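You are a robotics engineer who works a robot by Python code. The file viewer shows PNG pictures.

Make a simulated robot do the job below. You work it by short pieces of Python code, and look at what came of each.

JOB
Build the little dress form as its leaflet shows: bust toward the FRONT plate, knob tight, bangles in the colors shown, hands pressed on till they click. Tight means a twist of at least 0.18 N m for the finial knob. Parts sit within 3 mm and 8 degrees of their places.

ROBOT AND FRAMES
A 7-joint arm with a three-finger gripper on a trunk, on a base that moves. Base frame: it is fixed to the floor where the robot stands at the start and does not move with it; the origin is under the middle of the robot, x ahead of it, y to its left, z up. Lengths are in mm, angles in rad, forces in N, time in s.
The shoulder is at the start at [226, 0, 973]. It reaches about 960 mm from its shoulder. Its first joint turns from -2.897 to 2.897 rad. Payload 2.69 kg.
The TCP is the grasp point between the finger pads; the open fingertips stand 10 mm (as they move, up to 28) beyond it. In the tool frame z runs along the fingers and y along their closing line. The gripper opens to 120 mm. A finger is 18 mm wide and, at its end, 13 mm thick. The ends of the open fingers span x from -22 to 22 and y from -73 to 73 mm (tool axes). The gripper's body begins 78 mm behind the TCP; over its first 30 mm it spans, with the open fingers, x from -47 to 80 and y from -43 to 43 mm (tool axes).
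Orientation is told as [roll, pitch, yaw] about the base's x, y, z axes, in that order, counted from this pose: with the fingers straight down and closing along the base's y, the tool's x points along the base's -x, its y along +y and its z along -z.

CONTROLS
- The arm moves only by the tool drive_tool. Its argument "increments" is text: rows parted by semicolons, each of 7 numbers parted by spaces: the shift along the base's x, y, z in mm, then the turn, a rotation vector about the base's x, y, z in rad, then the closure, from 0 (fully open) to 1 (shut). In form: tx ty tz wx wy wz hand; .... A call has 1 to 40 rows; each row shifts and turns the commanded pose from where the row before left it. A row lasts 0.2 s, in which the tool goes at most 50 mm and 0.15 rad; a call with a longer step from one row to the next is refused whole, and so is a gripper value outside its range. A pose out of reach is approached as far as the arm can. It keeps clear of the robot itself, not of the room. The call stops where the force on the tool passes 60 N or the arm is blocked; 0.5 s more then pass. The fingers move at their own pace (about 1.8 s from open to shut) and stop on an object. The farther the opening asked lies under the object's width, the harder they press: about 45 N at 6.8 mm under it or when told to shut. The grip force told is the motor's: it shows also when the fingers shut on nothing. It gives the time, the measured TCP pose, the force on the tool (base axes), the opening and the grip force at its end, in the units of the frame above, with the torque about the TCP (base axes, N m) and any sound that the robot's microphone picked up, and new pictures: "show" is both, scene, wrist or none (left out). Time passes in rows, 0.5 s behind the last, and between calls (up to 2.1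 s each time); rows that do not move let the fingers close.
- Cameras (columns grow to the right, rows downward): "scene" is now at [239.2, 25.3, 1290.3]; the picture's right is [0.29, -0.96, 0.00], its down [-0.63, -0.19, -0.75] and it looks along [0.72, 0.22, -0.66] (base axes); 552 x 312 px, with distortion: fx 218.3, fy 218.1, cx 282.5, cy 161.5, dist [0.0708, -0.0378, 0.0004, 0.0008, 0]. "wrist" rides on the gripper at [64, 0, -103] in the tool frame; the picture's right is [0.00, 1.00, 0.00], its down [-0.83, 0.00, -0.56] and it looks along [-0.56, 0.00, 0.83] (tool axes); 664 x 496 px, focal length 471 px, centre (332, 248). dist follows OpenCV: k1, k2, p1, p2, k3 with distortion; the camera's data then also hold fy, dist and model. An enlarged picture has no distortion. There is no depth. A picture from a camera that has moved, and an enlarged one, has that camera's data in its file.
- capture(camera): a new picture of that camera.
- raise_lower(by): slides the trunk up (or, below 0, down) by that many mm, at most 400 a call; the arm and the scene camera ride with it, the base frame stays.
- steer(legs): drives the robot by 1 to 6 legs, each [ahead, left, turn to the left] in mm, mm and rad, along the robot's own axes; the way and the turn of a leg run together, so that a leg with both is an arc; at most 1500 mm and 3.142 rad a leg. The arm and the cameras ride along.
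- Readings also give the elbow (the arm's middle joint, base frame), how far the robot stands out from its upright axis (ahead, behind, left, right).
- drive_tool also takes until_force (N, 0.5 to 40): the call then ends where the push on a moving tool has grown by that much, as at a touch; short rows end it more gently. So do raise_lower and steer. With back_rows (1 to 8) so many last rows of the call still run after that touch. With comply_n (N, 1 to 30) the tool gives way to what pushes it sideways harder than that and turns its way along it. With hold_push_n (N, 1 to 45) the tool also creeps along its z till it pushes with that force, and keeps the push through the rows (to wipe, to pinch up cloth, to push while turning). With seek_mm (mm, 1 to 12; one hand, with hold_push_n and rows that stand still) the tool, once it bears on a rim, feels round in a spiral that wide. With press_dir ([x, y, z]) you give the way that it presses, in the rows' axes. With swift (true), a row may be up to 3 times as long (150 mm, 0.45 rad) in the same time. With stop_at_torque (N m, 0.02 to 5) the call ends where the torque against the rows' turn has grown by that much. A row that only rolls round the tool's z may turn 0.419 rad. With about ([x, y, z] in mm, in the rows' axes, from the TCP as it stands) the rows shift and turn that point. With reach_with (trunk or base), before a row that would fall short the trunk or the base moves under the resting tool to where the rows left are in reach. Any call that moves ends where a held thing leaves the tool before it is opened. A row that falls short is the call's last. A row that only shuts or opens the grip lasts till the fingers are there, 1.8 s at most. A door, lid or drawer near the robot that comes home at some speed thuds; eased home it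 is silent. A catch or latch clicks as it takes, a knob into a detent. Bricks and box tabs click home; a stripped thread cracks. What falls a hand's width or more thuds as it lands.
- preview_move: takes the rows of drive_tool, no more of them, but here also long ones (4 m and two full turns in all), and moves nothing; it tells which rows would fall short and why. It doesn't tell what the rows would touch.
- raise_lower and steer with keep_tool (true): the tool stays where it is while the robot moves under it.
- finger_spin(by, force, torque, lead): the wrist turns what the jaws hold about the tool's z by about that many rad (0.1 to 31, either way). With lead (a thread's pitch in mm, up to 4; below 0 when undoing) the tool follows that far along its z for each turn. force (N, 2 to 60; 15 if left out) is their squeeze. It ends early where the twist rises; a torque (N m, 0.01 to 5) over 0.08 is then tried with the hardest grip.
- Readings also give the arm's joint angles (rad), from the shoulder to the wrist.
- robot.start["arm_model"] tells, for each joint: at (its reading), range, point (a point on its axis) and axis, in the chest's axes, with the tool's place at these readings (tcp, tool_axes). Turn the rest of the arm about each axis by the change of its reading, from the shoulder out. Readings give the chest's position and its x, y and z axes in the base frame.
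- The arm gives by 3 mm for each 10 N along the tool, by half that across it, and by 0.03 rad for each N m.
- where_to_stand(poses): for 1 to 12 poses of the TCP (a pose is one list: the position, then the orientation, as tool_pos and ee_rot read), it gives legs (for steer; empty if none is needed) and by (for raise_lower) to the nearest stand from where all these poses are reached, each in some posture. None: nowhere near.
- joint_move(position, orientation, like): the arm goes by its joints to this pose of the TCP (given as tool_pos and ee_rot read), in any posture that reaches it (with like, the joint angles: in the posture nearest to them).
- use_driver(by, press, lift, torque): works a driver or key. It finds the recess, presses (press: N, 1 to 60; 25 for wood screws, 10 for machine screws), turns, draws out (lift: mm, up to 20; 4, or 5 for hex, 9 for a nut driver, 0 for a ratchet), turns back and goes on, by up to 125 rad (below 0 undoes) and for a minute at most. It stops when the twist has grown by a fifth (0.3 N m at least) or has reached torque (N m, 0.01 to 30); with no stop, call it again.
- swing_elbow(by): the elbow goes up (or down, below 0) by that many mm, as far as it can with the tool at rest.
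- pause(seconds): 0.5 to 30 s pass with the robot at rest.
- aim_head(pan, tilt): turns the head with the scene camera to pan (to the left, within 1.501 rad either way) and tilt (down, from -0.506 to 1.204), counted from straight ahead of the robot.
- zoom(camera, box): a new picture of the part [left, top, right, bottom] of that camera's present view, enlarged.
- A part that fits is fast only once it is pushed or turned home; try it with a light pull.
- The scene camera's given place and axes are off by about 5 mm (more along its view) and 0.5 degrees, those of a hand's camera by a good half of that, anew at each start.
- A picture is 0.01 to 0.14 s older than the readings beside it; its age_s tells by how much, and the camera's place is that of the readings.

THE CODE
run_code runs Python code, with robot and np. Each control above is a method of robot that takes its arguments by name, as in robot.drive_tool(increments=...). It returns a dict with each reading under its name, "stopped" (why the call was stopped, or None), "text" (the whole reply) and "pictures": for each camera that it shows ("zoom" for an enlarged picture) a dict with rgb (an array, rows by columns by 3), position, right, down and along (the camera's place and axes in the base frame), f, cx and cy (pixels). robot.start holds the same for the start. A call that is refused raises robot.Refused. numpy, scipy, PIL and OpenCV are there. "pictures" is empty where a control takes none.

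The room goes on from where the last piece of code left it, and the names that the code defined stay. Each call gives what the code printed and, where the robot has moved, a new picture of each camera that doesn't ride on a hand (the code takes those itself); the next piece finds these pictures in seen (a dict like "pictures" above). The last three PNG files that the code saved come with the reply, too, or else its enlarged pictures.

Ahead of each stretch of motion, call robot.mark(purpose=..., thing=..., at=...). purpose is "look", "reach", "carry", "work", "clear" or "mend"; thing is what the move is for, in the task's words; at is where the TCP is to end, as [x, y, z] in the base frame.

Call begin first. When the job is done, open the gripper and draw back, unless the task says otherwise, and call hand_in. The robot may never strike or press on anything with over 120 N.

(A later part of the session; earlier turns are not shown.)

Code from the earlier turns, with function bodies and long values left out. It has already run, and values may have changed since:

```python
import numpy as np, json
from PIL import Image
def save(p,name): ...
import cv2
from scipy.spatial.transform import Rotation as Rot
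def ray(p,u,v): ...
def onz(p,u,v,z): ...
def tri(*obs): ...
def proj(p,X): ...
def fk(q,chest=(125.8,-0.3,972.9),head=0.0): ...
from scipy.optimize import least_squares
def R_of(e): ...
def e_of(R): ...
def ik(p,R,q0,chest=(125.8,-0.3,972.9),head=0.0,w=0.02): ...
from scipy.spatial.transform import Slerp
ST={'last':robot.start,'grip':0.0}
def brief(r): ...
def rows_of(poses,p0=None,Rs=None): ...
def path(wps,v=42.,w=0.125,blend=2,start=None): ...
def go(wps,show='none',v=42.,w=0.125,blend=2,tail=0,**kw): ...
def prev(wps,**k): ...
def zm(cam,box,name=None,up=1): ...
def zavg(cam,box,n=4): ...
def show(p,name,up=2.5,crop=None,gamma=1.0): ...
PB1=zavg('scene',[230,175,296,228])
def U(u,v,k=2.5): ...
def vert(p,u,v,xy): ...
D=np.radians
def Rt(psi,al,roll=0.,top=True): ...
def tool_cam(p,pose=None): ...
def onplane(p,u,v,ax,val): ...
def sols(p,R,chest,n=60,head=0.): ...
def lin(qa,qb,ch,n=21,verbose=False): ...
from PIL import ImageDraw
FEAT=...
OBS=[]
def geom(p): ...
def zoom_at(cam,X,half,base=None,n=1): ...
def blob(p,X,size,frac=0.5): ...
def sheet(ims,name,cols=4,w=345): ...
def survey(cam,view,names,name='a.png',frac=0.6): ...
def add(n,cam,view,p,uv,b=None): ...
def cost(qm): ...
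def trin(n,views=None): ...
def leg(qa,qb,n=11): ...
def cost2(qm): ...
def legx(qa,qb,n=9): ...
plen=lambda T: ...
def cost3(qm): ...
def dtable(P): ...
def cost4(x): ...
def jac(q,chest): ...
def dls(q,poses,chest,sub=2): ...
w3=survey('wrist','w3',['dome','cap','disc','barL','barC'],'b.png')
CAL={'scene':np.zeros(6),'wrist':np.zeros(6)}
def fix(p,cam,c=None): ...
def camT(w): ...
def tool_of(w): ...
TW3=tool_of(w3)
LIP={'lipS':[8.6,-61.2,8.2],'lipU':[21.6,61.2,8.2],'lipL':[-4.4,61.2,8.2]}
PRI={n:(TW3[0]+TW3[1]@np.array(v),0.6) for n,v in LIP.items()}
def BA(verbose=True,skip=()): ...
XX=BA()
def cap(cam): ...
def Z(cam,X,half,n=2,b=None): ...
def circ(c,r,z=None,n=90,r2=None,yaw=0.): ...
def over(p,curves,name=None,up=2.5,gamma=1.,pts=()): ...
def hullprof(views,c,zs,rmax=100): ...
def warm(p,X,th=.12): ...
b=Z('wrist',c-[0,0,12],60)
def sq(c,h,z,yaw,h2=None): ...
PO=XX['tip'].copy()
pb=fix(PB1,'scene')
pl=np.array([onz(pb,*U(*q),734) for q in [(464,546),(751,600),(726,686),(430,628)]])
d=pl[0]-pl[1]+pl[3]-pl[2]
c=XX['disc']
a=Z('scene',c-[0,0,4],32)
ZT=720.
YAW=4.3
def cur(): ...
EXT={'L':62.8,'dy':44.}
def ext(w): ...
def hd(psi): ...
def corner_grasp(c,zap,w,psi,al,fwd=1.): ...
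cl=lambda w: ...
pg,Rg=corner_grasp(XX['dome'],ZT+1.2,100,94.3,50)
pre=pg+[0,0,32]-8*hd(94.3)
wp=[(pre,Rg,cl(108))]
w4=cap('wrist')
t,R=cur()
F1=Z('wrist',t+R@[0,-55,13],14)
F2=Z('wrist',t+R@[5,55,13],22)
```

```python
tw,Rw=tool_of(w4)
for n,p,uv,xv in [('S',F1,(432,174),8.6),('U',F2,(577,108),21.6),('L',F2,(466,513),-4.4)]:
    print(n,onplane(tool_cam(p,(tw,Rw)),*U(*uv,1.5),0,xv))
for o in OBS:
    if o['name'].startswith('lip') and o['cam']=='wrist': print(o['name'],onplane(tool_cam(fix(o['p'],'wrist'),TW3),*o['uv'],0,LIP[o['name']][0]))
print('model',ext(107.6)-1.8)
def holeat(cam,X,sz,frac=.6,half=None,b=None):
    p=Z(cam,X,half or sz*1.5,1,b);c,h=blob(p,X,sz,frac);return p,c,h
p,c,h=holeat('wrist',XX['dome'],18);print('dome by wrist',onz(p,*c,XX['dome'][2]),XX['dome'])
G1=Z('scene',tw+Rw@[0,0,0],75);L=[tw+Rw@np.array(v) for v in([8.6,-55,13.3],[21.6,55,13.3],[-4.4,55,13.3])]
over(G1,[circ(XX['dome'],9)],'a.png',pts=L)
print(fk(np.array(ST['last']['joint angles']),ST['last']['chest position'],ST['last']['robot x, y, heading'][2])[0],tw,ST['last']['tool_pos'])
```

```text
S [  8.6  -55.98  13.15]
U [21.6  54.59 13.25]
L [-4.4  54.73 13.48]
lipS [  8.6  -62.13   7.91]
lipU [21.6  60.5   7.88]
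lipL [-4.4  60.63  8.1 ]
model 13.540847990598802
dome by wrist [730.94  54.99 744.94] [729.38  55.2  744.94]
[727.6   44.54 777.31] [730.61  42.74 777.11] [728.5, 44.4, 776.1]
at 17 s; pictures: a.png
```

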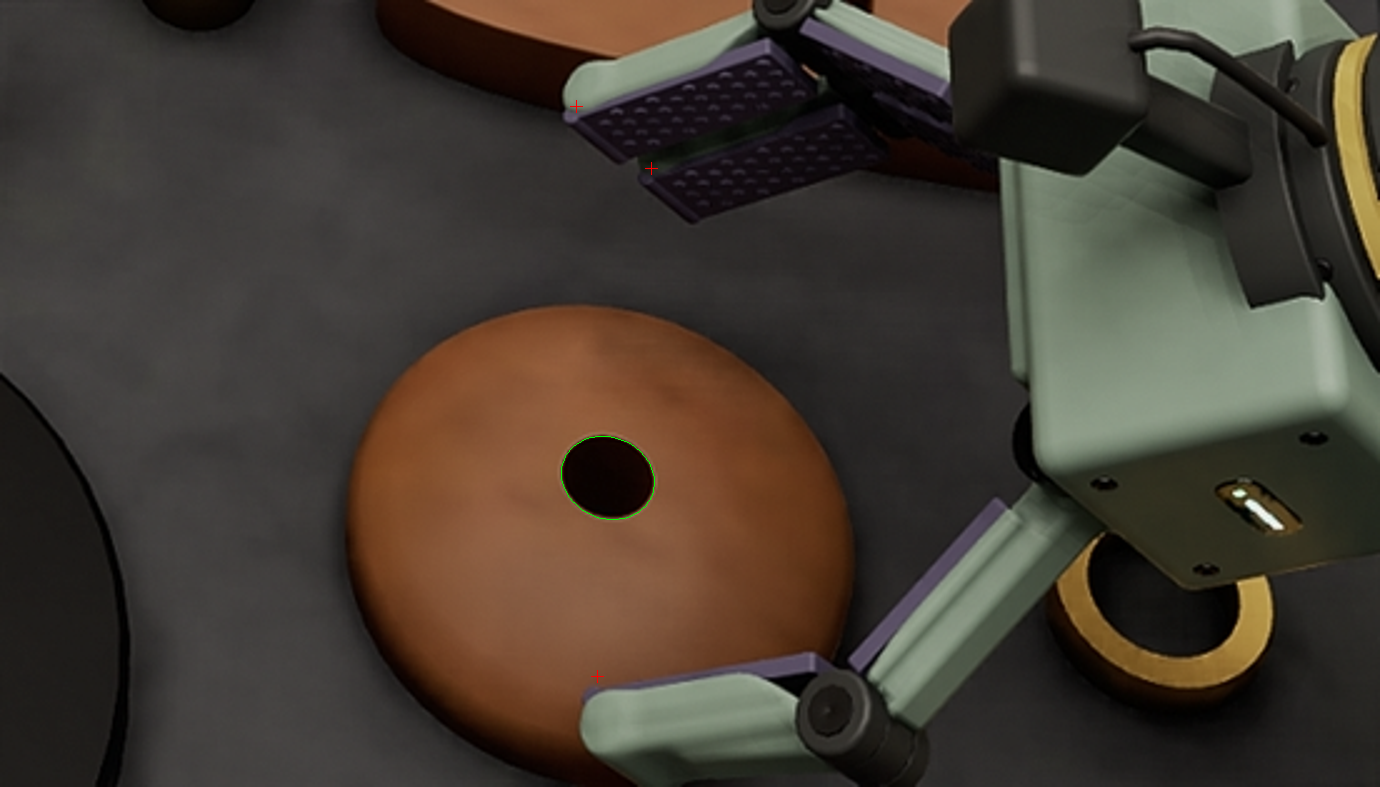

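```python
def cur():
    l=ST['last']
    if ST.get('pt')!=l['time']:
        w=robot.capture(camera='wrist')['pictures']['wrist'];t2,R2=tool_of(w)
        t1,R1=np.array(l['tool_pos'],float),R_of(l['ee_rot'])
        if np.linalg.norm(t1-t2)>4: print('pose mismatch',t1,t2)
        ST['pose']=(0.7*t1+0.3*t2,Rot.from_matrix([R1,R2]).mean([.6,.4]).as_matrix());ST['pt']=l['time']
    return ST['pose'][0].copy(),ST['pose'][1].copy()
ST['pt']=None
def grip(c,n=1,**kw):
    r=robot.drive_tool(increments='; '.join(['0 0 0 0 0 0 %.4f'%c]*n),**kw);ST['grip']=c;return brief(r)
t,R=cur();tg=t+np.array([-0.8,8.4,-32.0])
r=go([(tg+[0,0,10],Rg,None),(tg,Rg,None)],v=12,blend=1,until_force=6)
if not r['stopped']:
    r=grip(cl(94),2)
t,R=cur()
show(cap('wrist'),'a.png',2);over(Z('scene',XX['dome']-[0,0,10],70),[circ(XX['dome'],9)],'b.png')
```

```text
t 18.7 pos [726.4, 52.4, 745.0] rot [0.151, 0.864, -1.295] F [0.0, -1.4, -0.5] T [-0.01, 0.0, 0.02] open 107.6 gf 0.1 
 q [1.436, 0.881, -1.515, 2.005, -1.398, 1.504, -1.227] elbow [414.3, -250.4, 807.3] chest [241.7, 18.8, 1033.2] stopped None
  >> joints allow a turn about the tool's z of: [5.585, -1.745]
t 19.8 pos [726.2, 52.9, 745.2] rot [0.155, 0.866, -1.294] F [-0.9, -0.2, 0.4] T [-0.06, -0.02, -0.03] open 98.5 gf 21.0 
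 q [1.436, 0.881, -1.515, 2.007, -1.398, 1.504, -1.225] elbow [414.3, -250.4, 807.3] chest [241.6, 18.8, 1033.2] stopped None
  >> mean force: [0.23, -0.32, 0.23]
  >> joints allow a turn about the tool's z of: [5.585, -1.745]
at 20 s; pictures: scene, a.png, b.png
```

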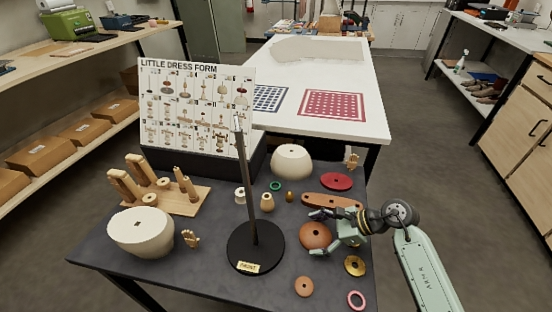

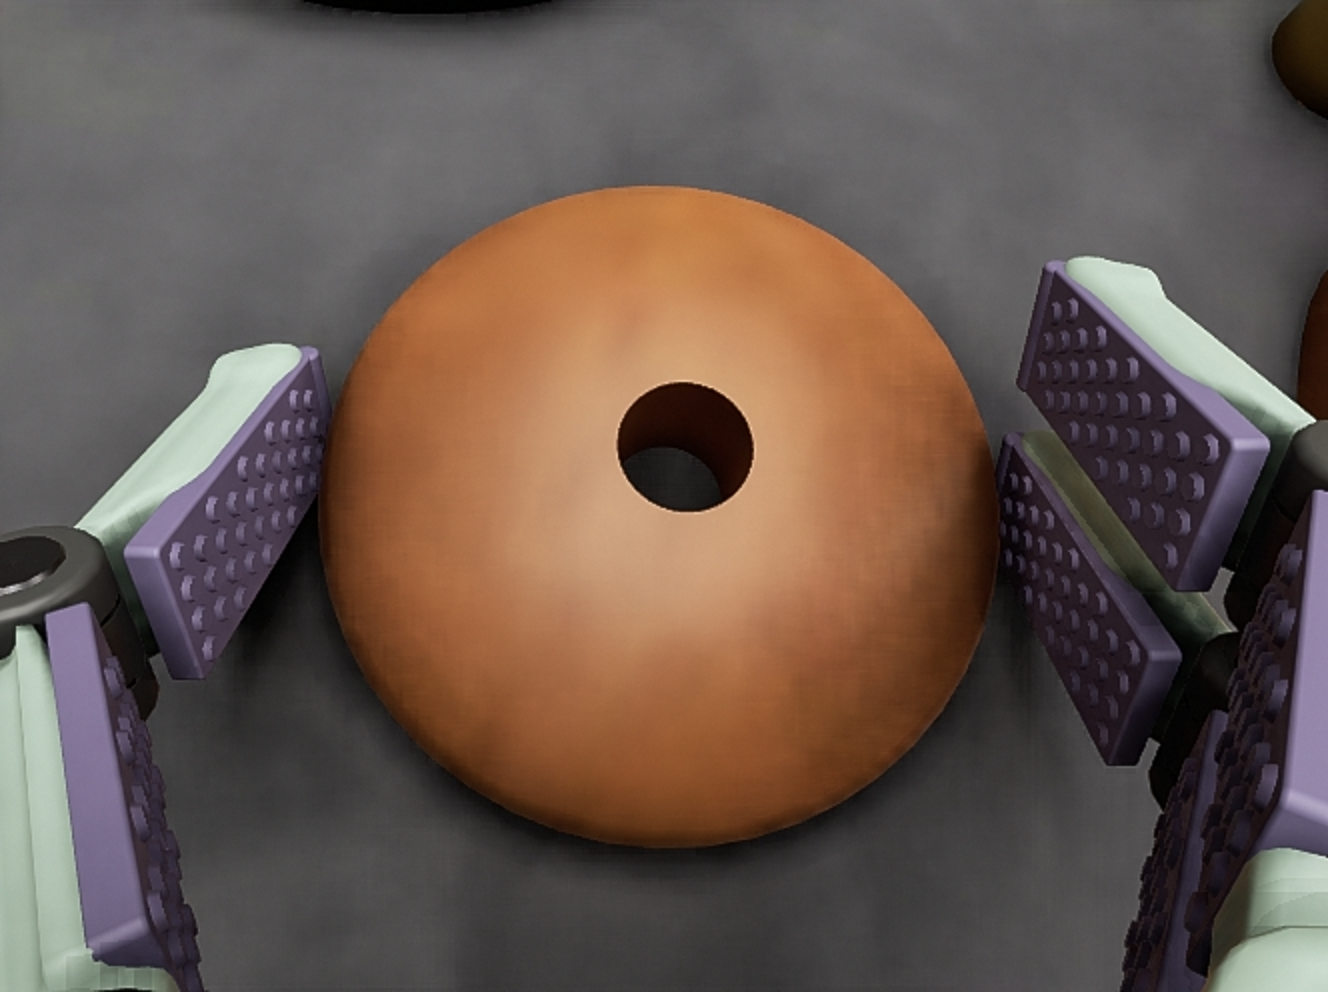

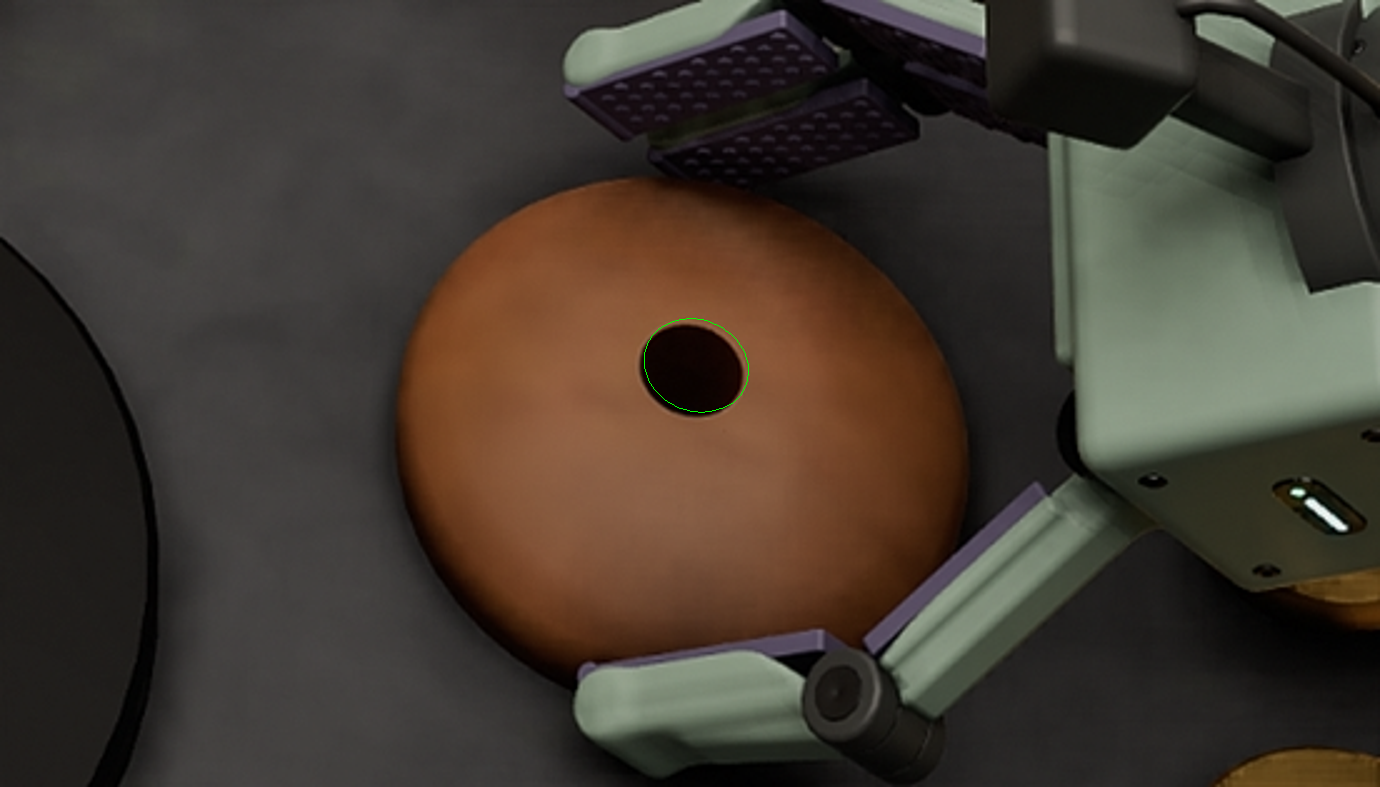

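```python
def wtool(p,b):
    """wrist picture p in tool axes; b is the plain picture taken at the same pose"""
    return tool_cam(p,tool_of(b))
def wworld(p,b):
    """wrist picture placed by the best tool pose"""
    q=wtool(p,b);t,R=cur();q['position']=t+R@q['position']
    for k in('right','down','along'): q[k]=R@q[k]
    return q
def ZW(X,half,n=1):
    b=cap('wrist');t,R=cur();tw,Rw=tool_of(b)
    return wworld(Z('wrist',tw+Rw@R.T@(np.array(X)-t),half,n,b),b)
def hole2(X,sz,frac=.6,name=None,half=None):
    a=Z('scene',X,half or sz*1.5,1);b=ZW(X,half or sz*1.5);ca,ha=blob(a,X,sz,frac);cb,hb=blob(b,X,sz,frac)
    if name:
        ims=[]
        for p,h in((a,ha),(b,hb)):
            im=Image.fromarray(p['rgb'])
            if h is not None: ImageDraw.Draw(im).line([tuple(x) for x in h]+[tuple(h[0])],fill=(0,255,0))
            ims.append(im)
        sheet(ims,name,2,660)
    P,res=tri((a,*ca),(b,*cb));return P,res,(a,ca,ha),(b,cb,hb)
P,res,_,_=hole2(XX['dome'],18);t,R=cur();HT=R.T@(P-t);print(P,res,HT)
goal=np.array([PO[0],PO[1],1157+8+25]);tg=goal-R@HT
wp=[(t+[0,0,25],None,None,14),([t[0]-10,t[1]+10,900],None,None),([tg[0]+35,tg[1]-95,tg[2]-10],None,None),(tg+[8,-35,8],None,None,30),(tg,None,None,18)]
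prev(wp)
robot.mark(purpose='carry',thing='wooden dome (step 2)',at=(tg-[0,0,431]).tolist())
r=go(wp)
t,R=cur();X=t+R@HT;P,res,A_,B_=hole2(X,18,name='a.png');print(X,P,res,R.T@(P-t))
over(Z('scene',X-[0,0,20],70),[circ(P,50,P[2]-18),circ(P,50,P[2]-25),circ(PO,4),sq(PO,5.75,1126.5,YAW)],'b.png')
over(ZW(X-[0,0,15],60),[circ(P,50,P[2]-18),circ(P,9,P[2]-25),circ(PO,3.3)],'c.png',2)
```

```text
[727.27  55.99 746.32] [0.1, 0.1] [2.97 0.99 1.44]
19 every row is in reach
t 24.0 pos [649.7, 213.7, 1189.9] rot [0.155, 0.866, -1.294] F [-0.5, 0.2, -1.0] T [0.0, -0.02, -0.01] open 98.5 gf 21.4 
 q [0.901, 1.74, -0.766, 2.011, -0.764, 1.326, -0.363] elbow [578.5, -241.5, 1116.7] chest [241.7, 18.8, 1033.2] stopped None
  >> joints allow a turn about the tool's z of: [1.571, -2.967]
[ 650.35  216.47 1191.07] [ 650.77  216.69 1189.04] [0.7, 0.7] [1.47 1.24 2.88]
at 24 s; pictures: scene, a.png, b.png, c.png
```

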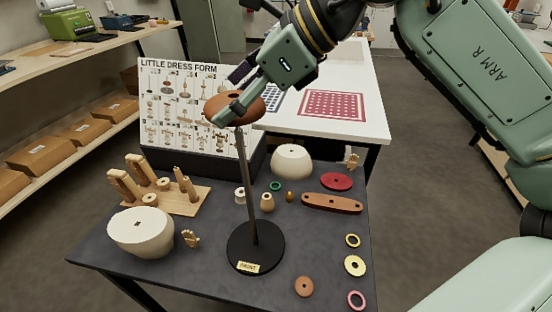

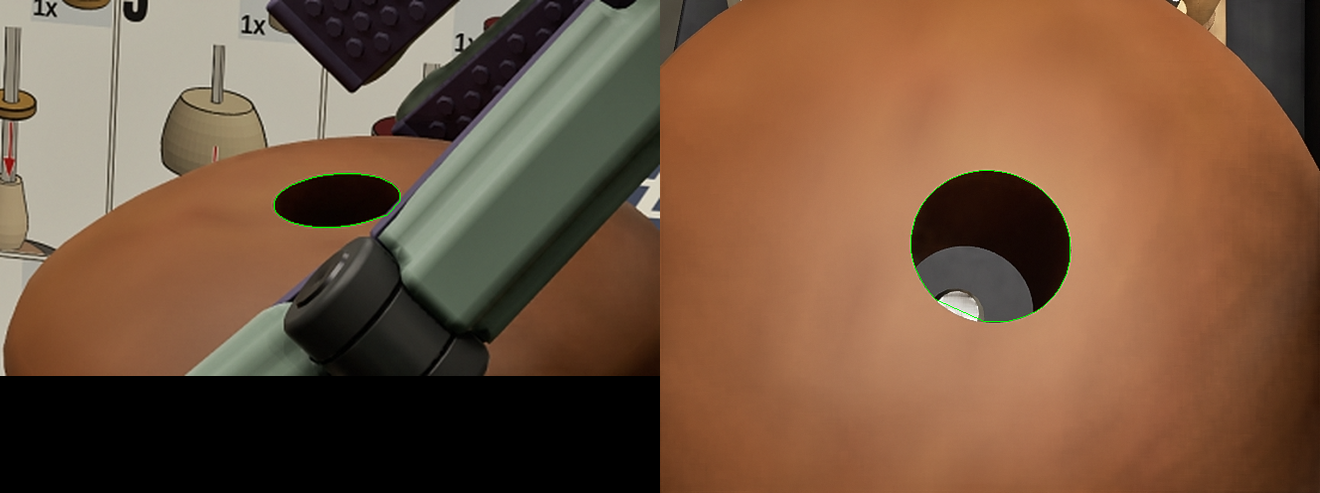

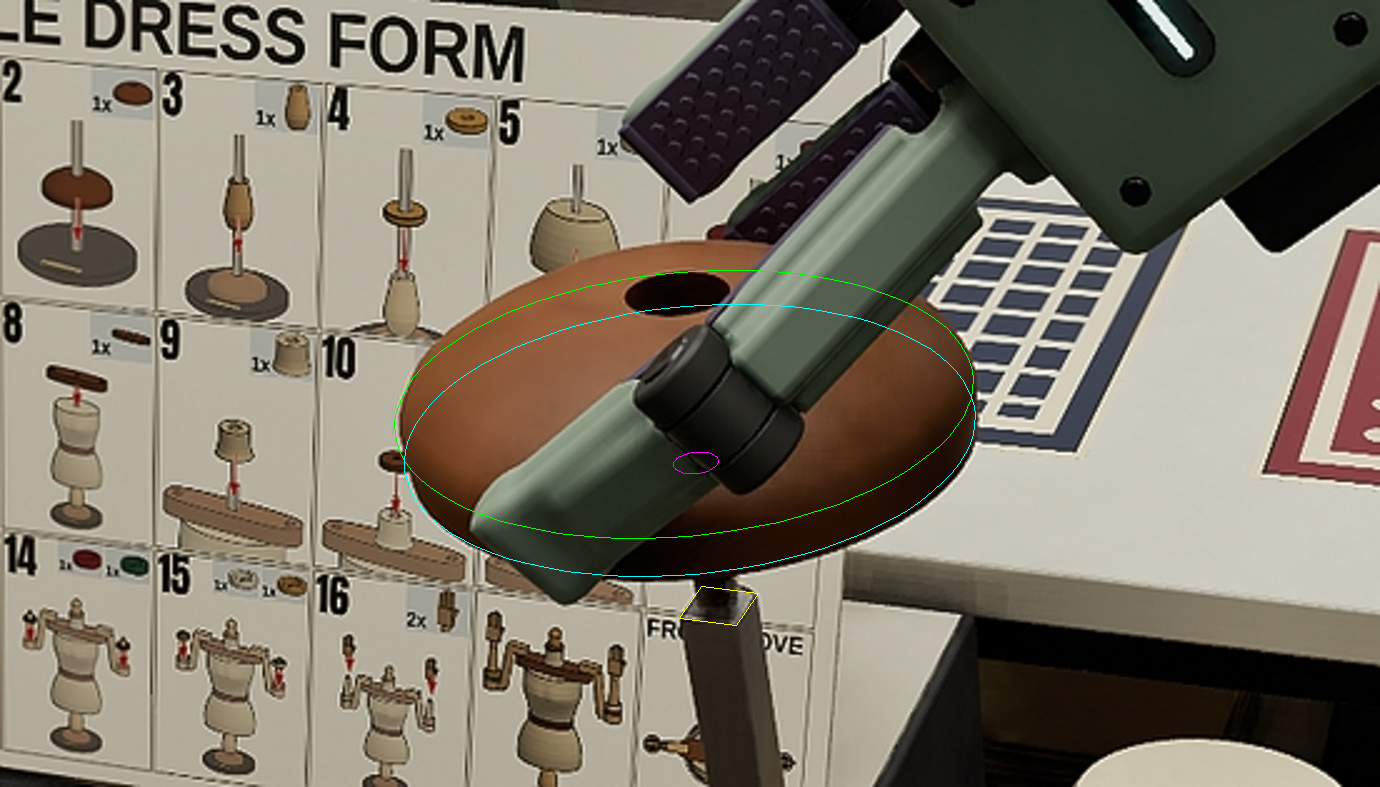

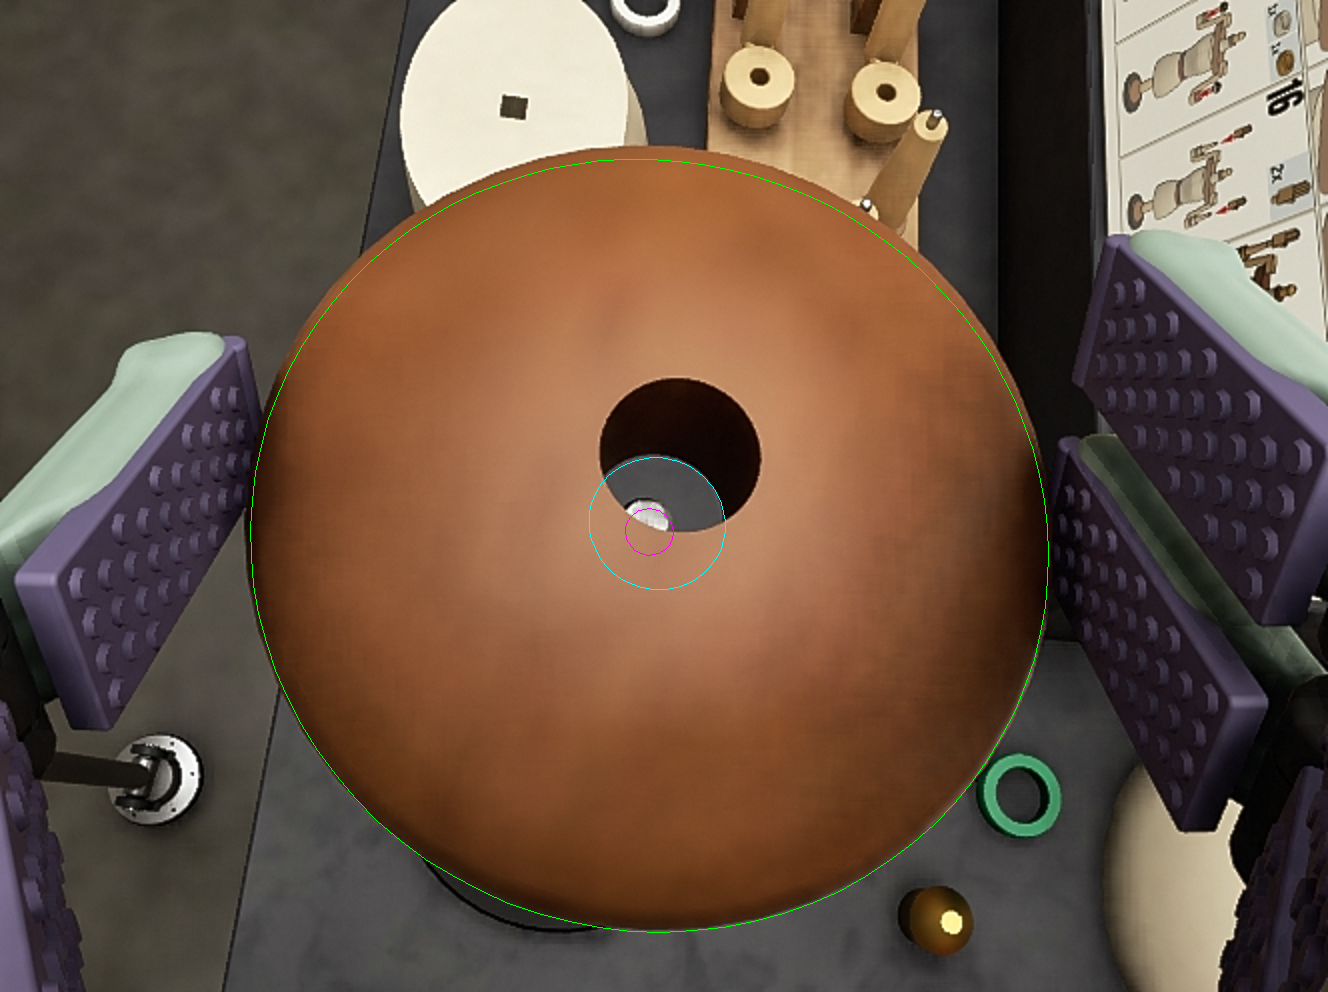

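```python
b=cap('wrist');WL={}
for n,X,h in [('left',[700,600,760],130),('white',[620,610,728],35),('green',[890,235,728],35),('knob',[845,168,740],30)]:
    WL[n]=ZW(X,h,2)
show(WL['left'],'a.png',2)
t,R=cur()
r=go([(t+[-0.4,1.1,-5],None,None,6),(t+[-0.4,1.1,-34],None,None,6)],blend=1,until_force=3)
t,R=cur();X=t+R@HT;print(X)
a=Z('scene',X,27);b=ZW(X,22,2)
sheet([over(a,[circ(PO,3.3),circ(PO,9,X[2])],up=1.5),over(b,[circ(PO,3.3),circ(PO,9,X[2])],up=1.5)],'b.png',2,690)
```

```text
t 25.9 pos [648.8, 213.1, 1154.8] rot [0.155, 0.866, -1.294] F [-0.7, 0.7, -1.4] T [0.01, 0.0, 0.01] open 98.5 gf 21.4 
 q [0.93, 1.689, -0.82, 2.093, -0.801, 1.276, -0.379] elbow [574.1, -250.1, 1100.0] chest [241.7, 20.0, 1033.3] stopped None
  >> joints allow a turn about the tool's z of: [1.745, -2.967]
[ 650.06  216.59 1156.22]
at 26 s; pictures: scene, a.png, b.png
```

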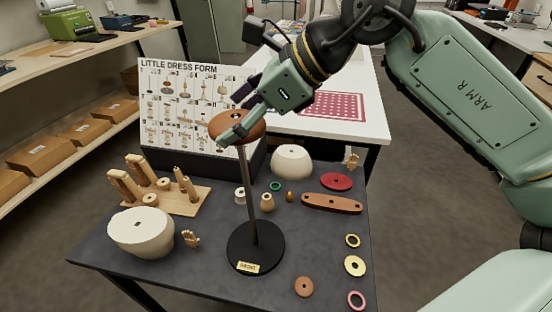

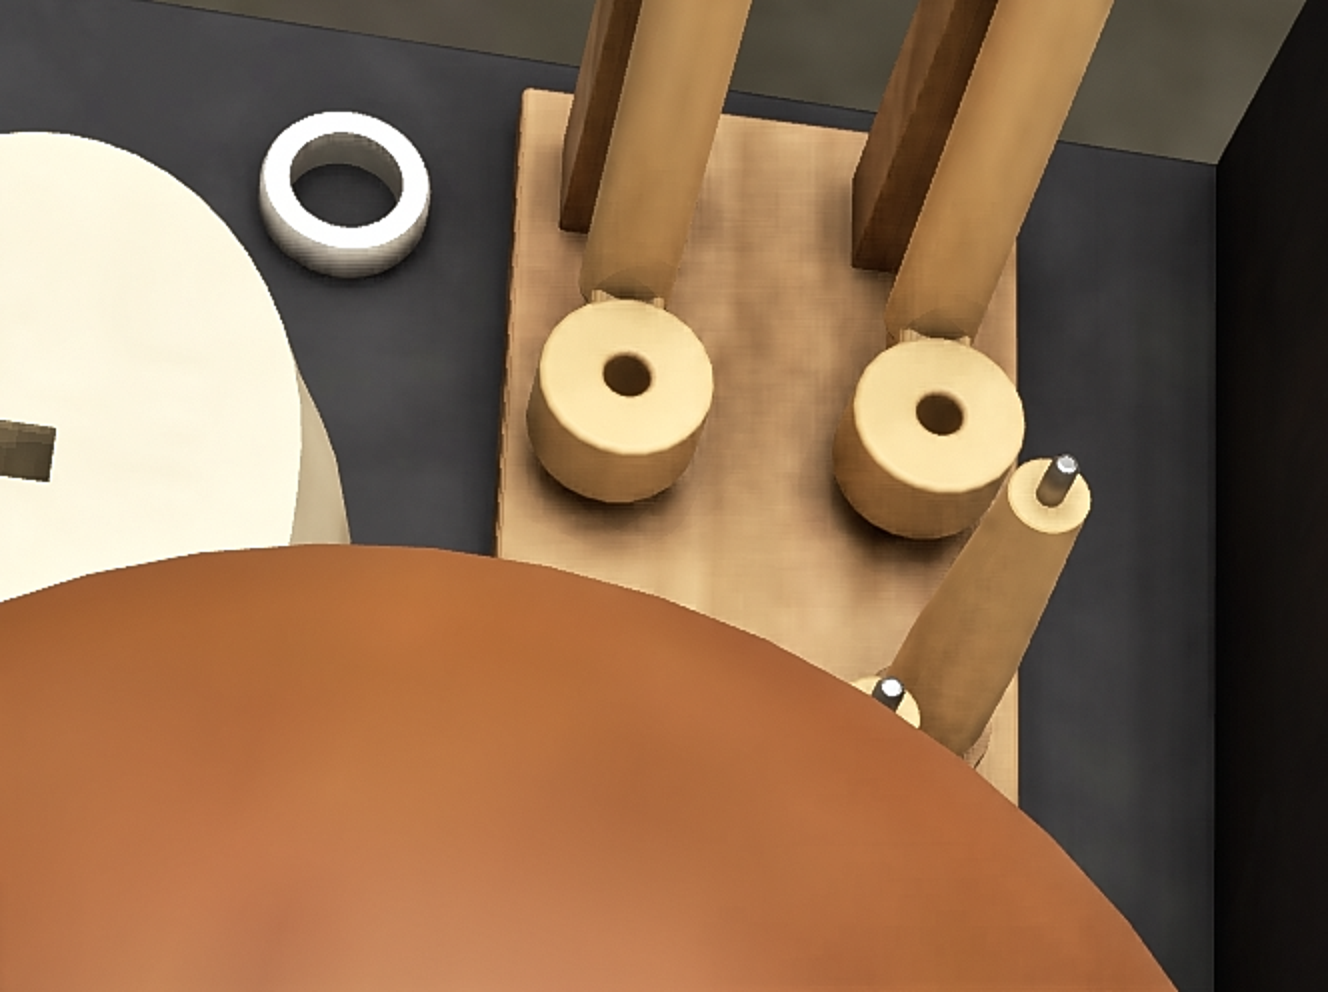

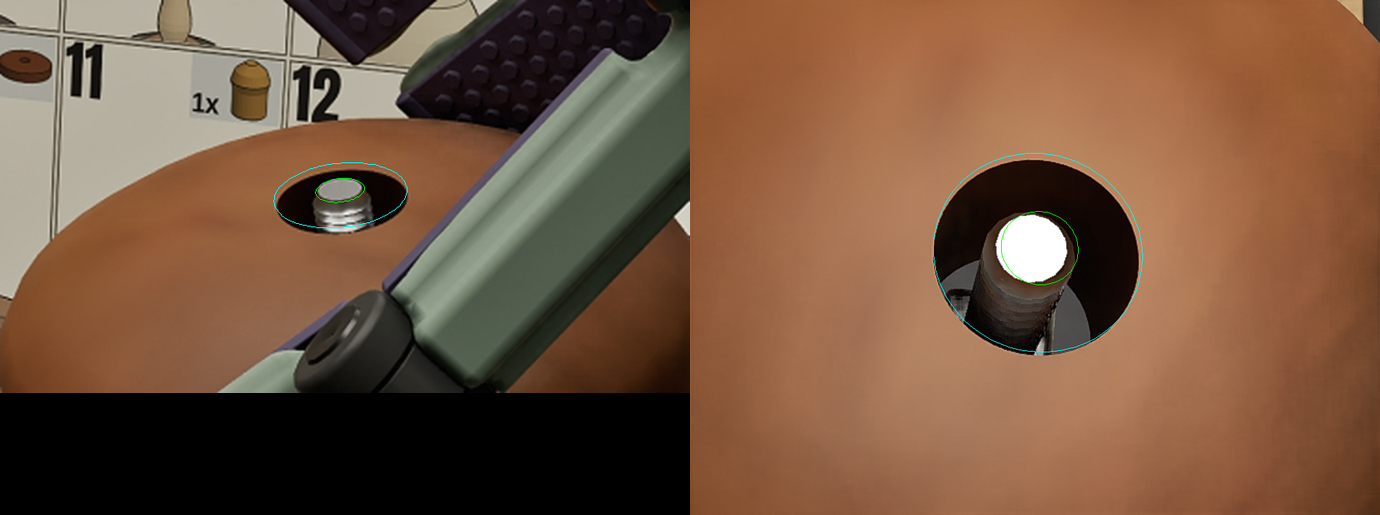

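```python
t,R=cur();t0=t+[-0.4,0.4,0]
r=go([(t0+[0,0,-1],None,None,4),(t0+[0,0,-25],None,None,5)],blend=1,until_force=4)
if not r['stopped']:
    t,R=cur()
    r=go([(t+[0,0,-170],None,None,20)],blend=2,tail=2)
    t,R=cur();X=t+R@HT;print(X)
    a=Z('scene',X,40);b=ZW(X,30,2)
    sheet([over(a,[sq(PO,5.75,X[2],YAW),circ(PO,9,X[2])],up=1.5),over(b,[sq(PO,5.75,X[2],YAW),circ(PO,9,X[2])],up=1.5)],'b.png',2,690)
    show(cap('wrist'),'a.png',1.5)
```

```text
t 27.6 pos [649.5, 215.1, 1131.5] rot [0.155, 0.866, -1.294] F [0.3, -0.1, -1.4] T [-0.02, 0.02, -0.03] open 98.5 gf 21.9 
 q [0.948, 1.651, -0.857, 2.147, -0.834, 1.25, -0.384] elbow [569.6, -252.2, 1084.8] chest [241.7, 20.0, 1033.3] stopped None
  >> joints allow a turn about the tool's z of: [1.92, -2.967]
t 30.5 pos [649.1, 214.0, 960.8] rot [0.155, 0.86, -1.291] F [0.1, -2.2, -0.5] T [0.01, 0.03, 0.01] open 98.5 gf 21.9 
 q [1.075, 1.393, -1.232, 2.388, -1.157, 1.108, -0.489] elbow [540.9, -277.2, 981.4] chest [241.6, 19.8, 1033.3] stopped None
  >> mean force: [-1.4, -2.24, -0.04]
  >> joints allow a turn about the tool's z of: [3.142, -2.618]
[649.74 217.16 962.16]
at 31 s; pictures: scene, b.png, a.png
```

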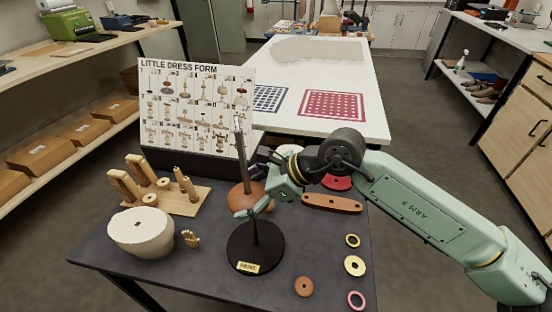

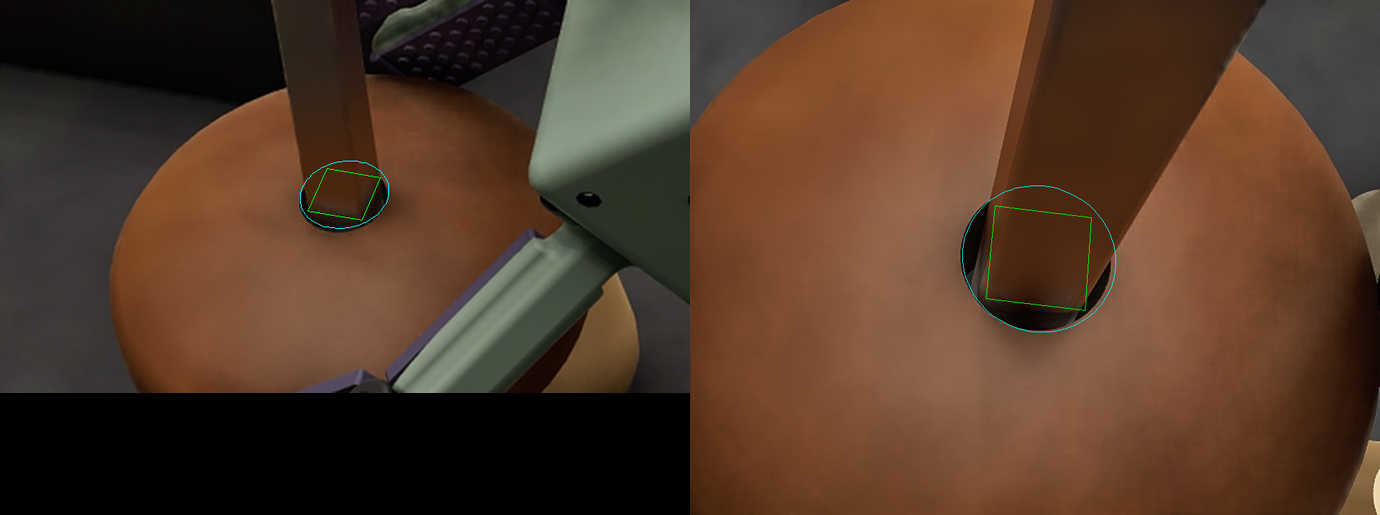

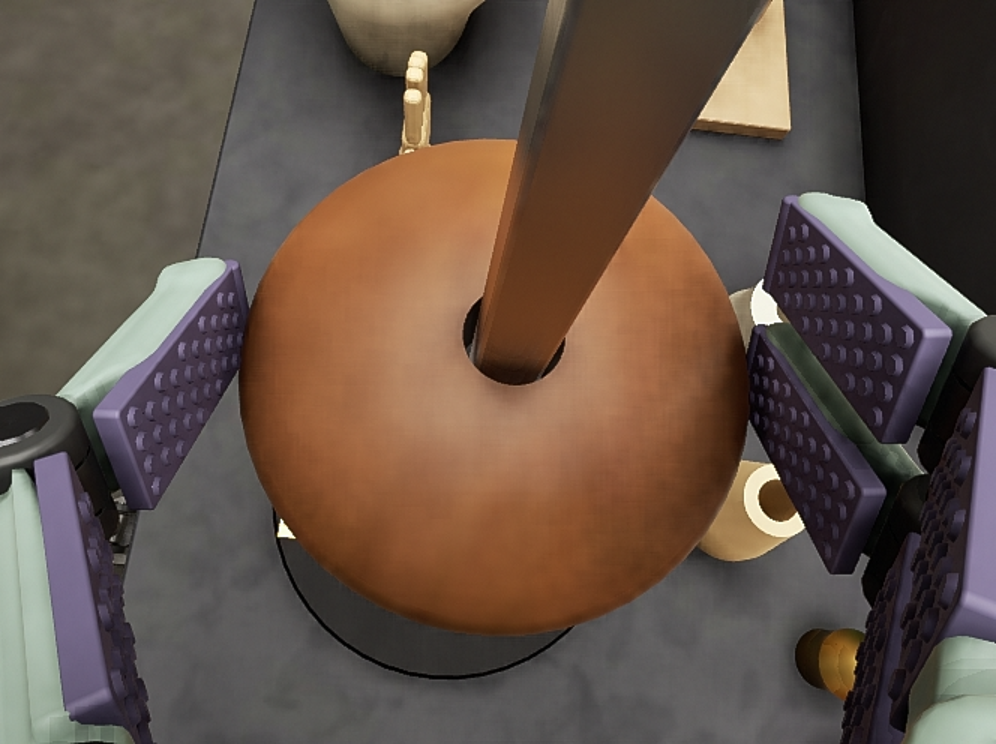

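```python
t,R=cur();X=t+R@HT;dz=X[2]-760.5
r=go([(t+[-0.3,-0.6,-20],None,None,20),(t+[-0.3,-0.6,-dz+7],None,None,22)],blend=2)
t,R=cur()
r=go([(t+[0,0,-12],None,None,2.5)],blend=.5,until_force=4)
t,R=cur();print(t+R@HT)
over(Z('scene',[PO[0],PO[1],745],85),[circ(PO,50,734),circ(PO,9,759)],'a.png',gamma=.7)
```

```text
t 33.1 pos [649.4, 215.6, 765.1] rot [0.155, 0.86, -1.291] F [-0.7, -0.8, -0.1] T [-0.01, 0.01, 0.0] open 98.5 gf 21.5 
 q [1.227, 1.166, -1.796, 2.354, -1.546, 0.955, -0.757] elbow [484.5, -275.8, 882.5] chest [241.7, 20.1, 1033.3] stopped None
  >> joints allow a turn about the tool's z of: [5.76, -2.094]
t 34.5 pos [648.4, 214.8, 761.0] rot [0.149, 0.862, -1.298] F [-0.4, 1.0, 2.2] T [0.06, 0.1, -0.08] open 98.5 gf 21.3 
 q [1.229, 1.162, -1.808, 2.349, -1.55, 0.949, -0.764] elbow [487.3, -280.7, 882.1] chest [241.6, 20.0, 1033.3] stopped stopped in row 5: the force on the tool changed by as much as was asked; the commanded pose now lies on the row's line, as far along as the tool got
  >> joints allow a turn about the tool's z of: [5.934, -2.094]
  >> stopped in row 5: the force on the tool changed by as much as was asked; the commanded pose now lies on the row's line, as far along as the tool got
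[649.17 217.62 762.26]
at 35 s; pictures: scene, a.png
```

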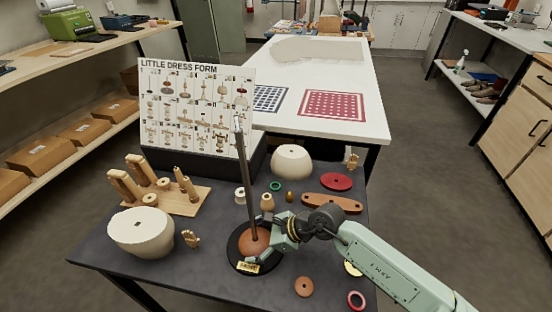

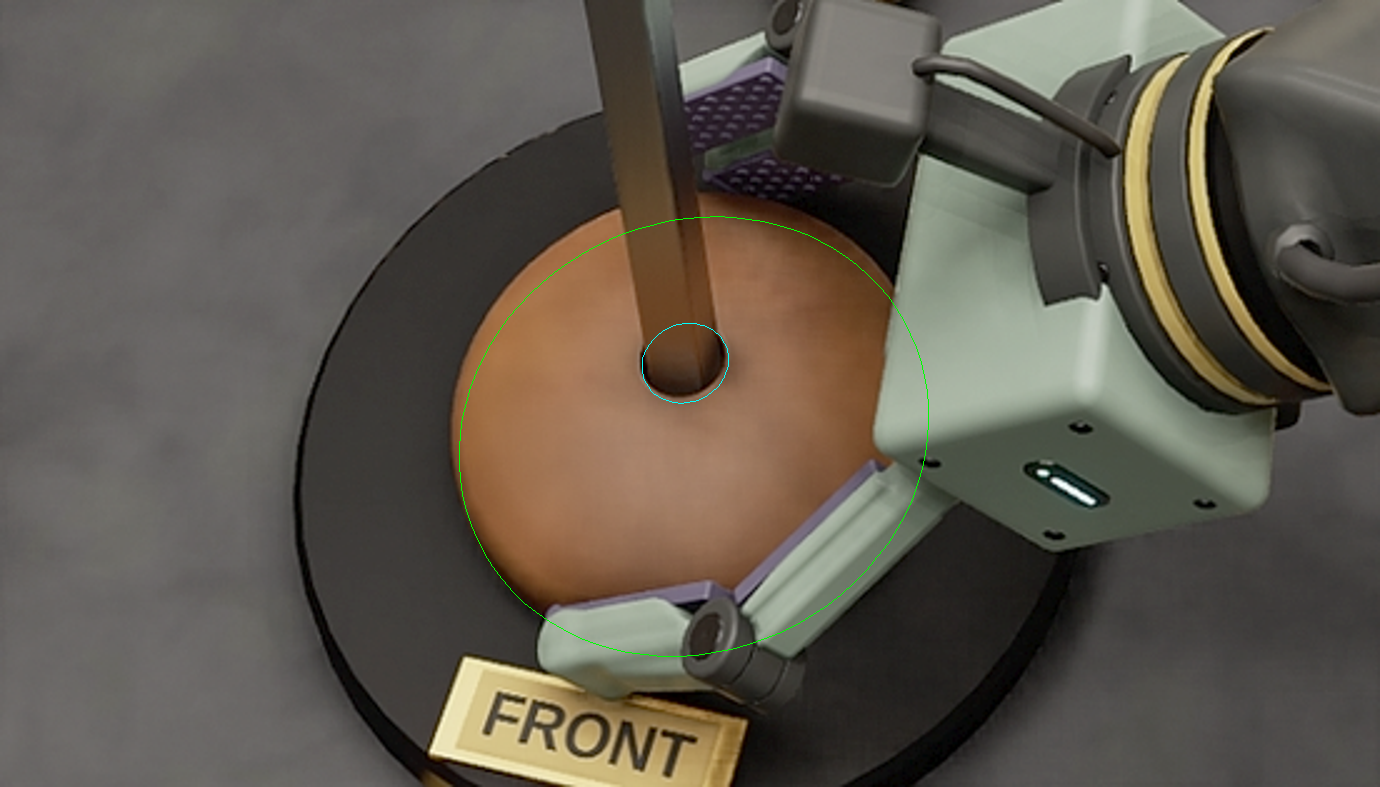

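```python
def path(wps,v=42.,w=0.125,blend=2,start=None):
    p0,Rs=cur() if start is None else start[:2];g0=ST['grip'] if start is None else start[2]
    P=[p0];RR=[Rs];G=[g0];T=[0.]
    for wp in wps:
        p,R,g=wp[:3];vv=wp[3] if len(wp)>3 else v
        p=np.array(p,float);R=RR[-1] if R is None else R;g=G[-1] if g is None else g
        n=max(np.linalg.norm(p-P[-1])/vv,Rot.from_matrix(R@RR[-1].T).magnitude()/w,1e-3)
        P.append(p);RR.append(R);G.append(g);T.append(T[-1]+n)
    P=np.array(P);T=np.array(T);sl=Slerp(T,Rot.from_matrix(np.array(RR)))
    N=int(np.ceil(T[-1]+blend));sc=(T[-1]+blend)/N;out=[]
    for k in range(1,N+1):
        ts=np.clip(k*sc-np.linspace(0,blend,9),0,T[-1])
        p=np.array([np.interp(ts,T,P[:,i]).mean() for i in range(3)])
        seg=int(np.clip(np.searchsorted(T,ts.mean(),'left'),1,len(T)-1))   # grip changes in one step, at the start of its leg
        out.append((p,sl(ts).mean().as_matrix(),float(G[seg])))
    return out
PSI=94.3
Rv=Rt(PSI,50);V=XX['vase'];pv_=np.array([V[0],V[1],745.])-17.6*Rv[:,2];print(pv_)
t,R=cur()
robot.mark(purpose='clear',thing='wooden dome (step 2)',at=(t-60*hd(PSI)+[0,0,45]).tolist())
r=grip(cl(113))
robot.mark(purpose='reach',thing='spindle (step 3)',at=pv_.tolist())
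pre=pv_+[0,0,38]-14*hd(PSI)
wp=[(t-22*hd(PSI)+[0,0,28],None,None,20),(t-75*hd(PSI)+[0,0,55],None,None,30),(pv_-80*hd(PSI)+[0,0,60],Rv,cl(68),30),(pre,Rv,None,22)]
prev(wp);r=go(wp)
P,res,_,_=hole2(V,18,name='a.png');print(P,res,V)
over(Z('scene',[PO[0]+60,PO[1],745],120),[circ(PO,50,734),circ(PO,9,759)],'b.png',gamma=.7)
show(cap('wrist'),'c.png',1.5)
```

```text
[784.64 216.5  756.31]
t 35.3 pos [648.4, 214.8, 761.0] rot [0.149, 0.862, -1.298] F [0.2, 1.2, 0.1] T [0.01, -0.01, 0.01] open 113.7 gf 0.1 
 q [1.23, 1.161, -1.808, 2.349, -1.55, 0.949, -0.764] elbow [487.3, -280.7, 882.1] chest [241.6, 20.0, 1033.3] stopped None
  >> mean force: [0.27, 0.05, 0.28]
  >> joints allow a turn about the tool's z of: [5.934, -2.094]
14 every row is in reach
t 38.6 pos [786.0, 202.1, 795.2] rot [0.004, 0.876, -1.496] F [0.5, 0.4, -0.9] T [0.02, 0.0, -0.03] open 68.1 gf 0.0 
 q [0.988, 1.244, -1.581, 1.937, -1.258, 1.037, -0.859] elbow [558.2, -247.0, 918.8] chest [241.7, 19.9, 1033.3] stopped None
  >> joints allow a turn about the tool's z of: [5.061, -2.094]
Traceback (most recent call last):
  File "code38", line 26, in <module>
    P,res,_,_=hole2(V,18,name='a.png');print(P,res,V)
              ~~~~~^^^^^^^^^^^^^^^^^^^
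  File "code34", line 21, in hole2
    P,res=tri((a,*ca),(b,*cb));return P,res,(a,ca,ha),(b,cb,hb)
              ^^^^^^^
TypeError: Value after * must be an iterable, not NoneType
at 39 s; pictures: scene, a.png
```

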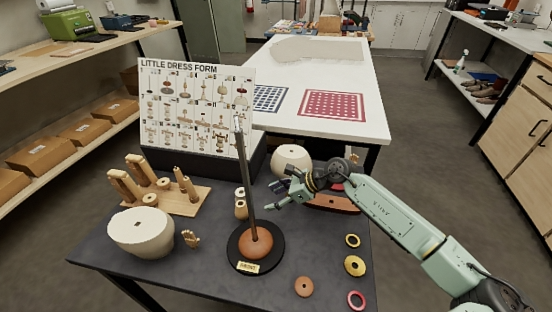

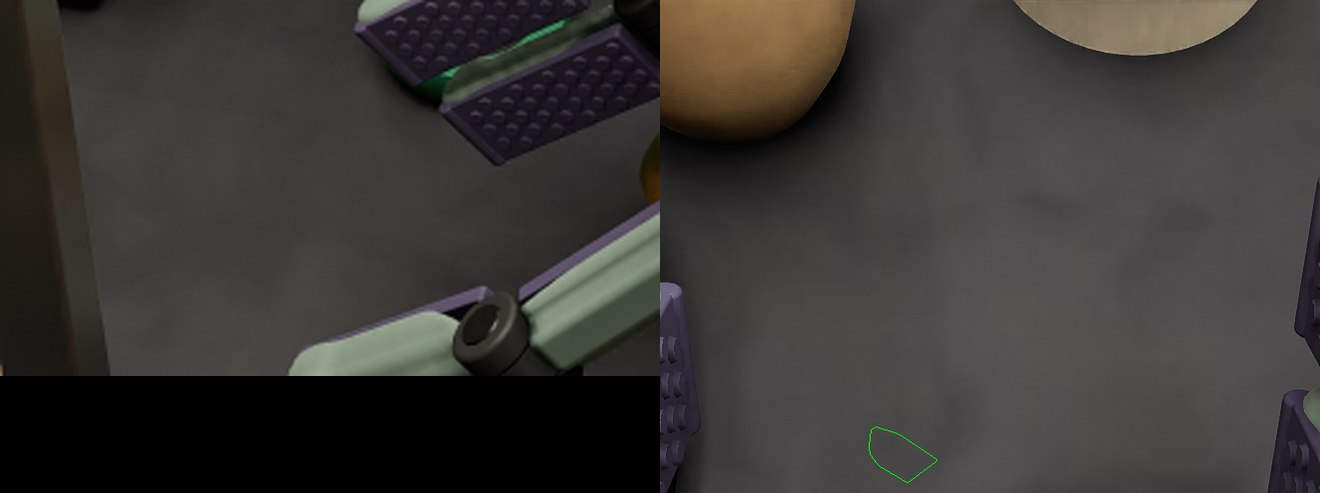

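```python
show(cap('wrist'),'a.png',2)
over(Z('scene',[730,250,745],130),[circ(PO,50,734),circ(PO,9,759),circ(XX['neck'],9),circ(V,9)],'b.png',gamma=.7)
over(Z('scene',[750,280,760],420),[circ(XX[n],9) for n in('cap','disc','chest','hips','waist','barC','neck')],'c.png',gamma=.8)
```

```text
at 39 s; pictures: a.png, b.png, c.png
```

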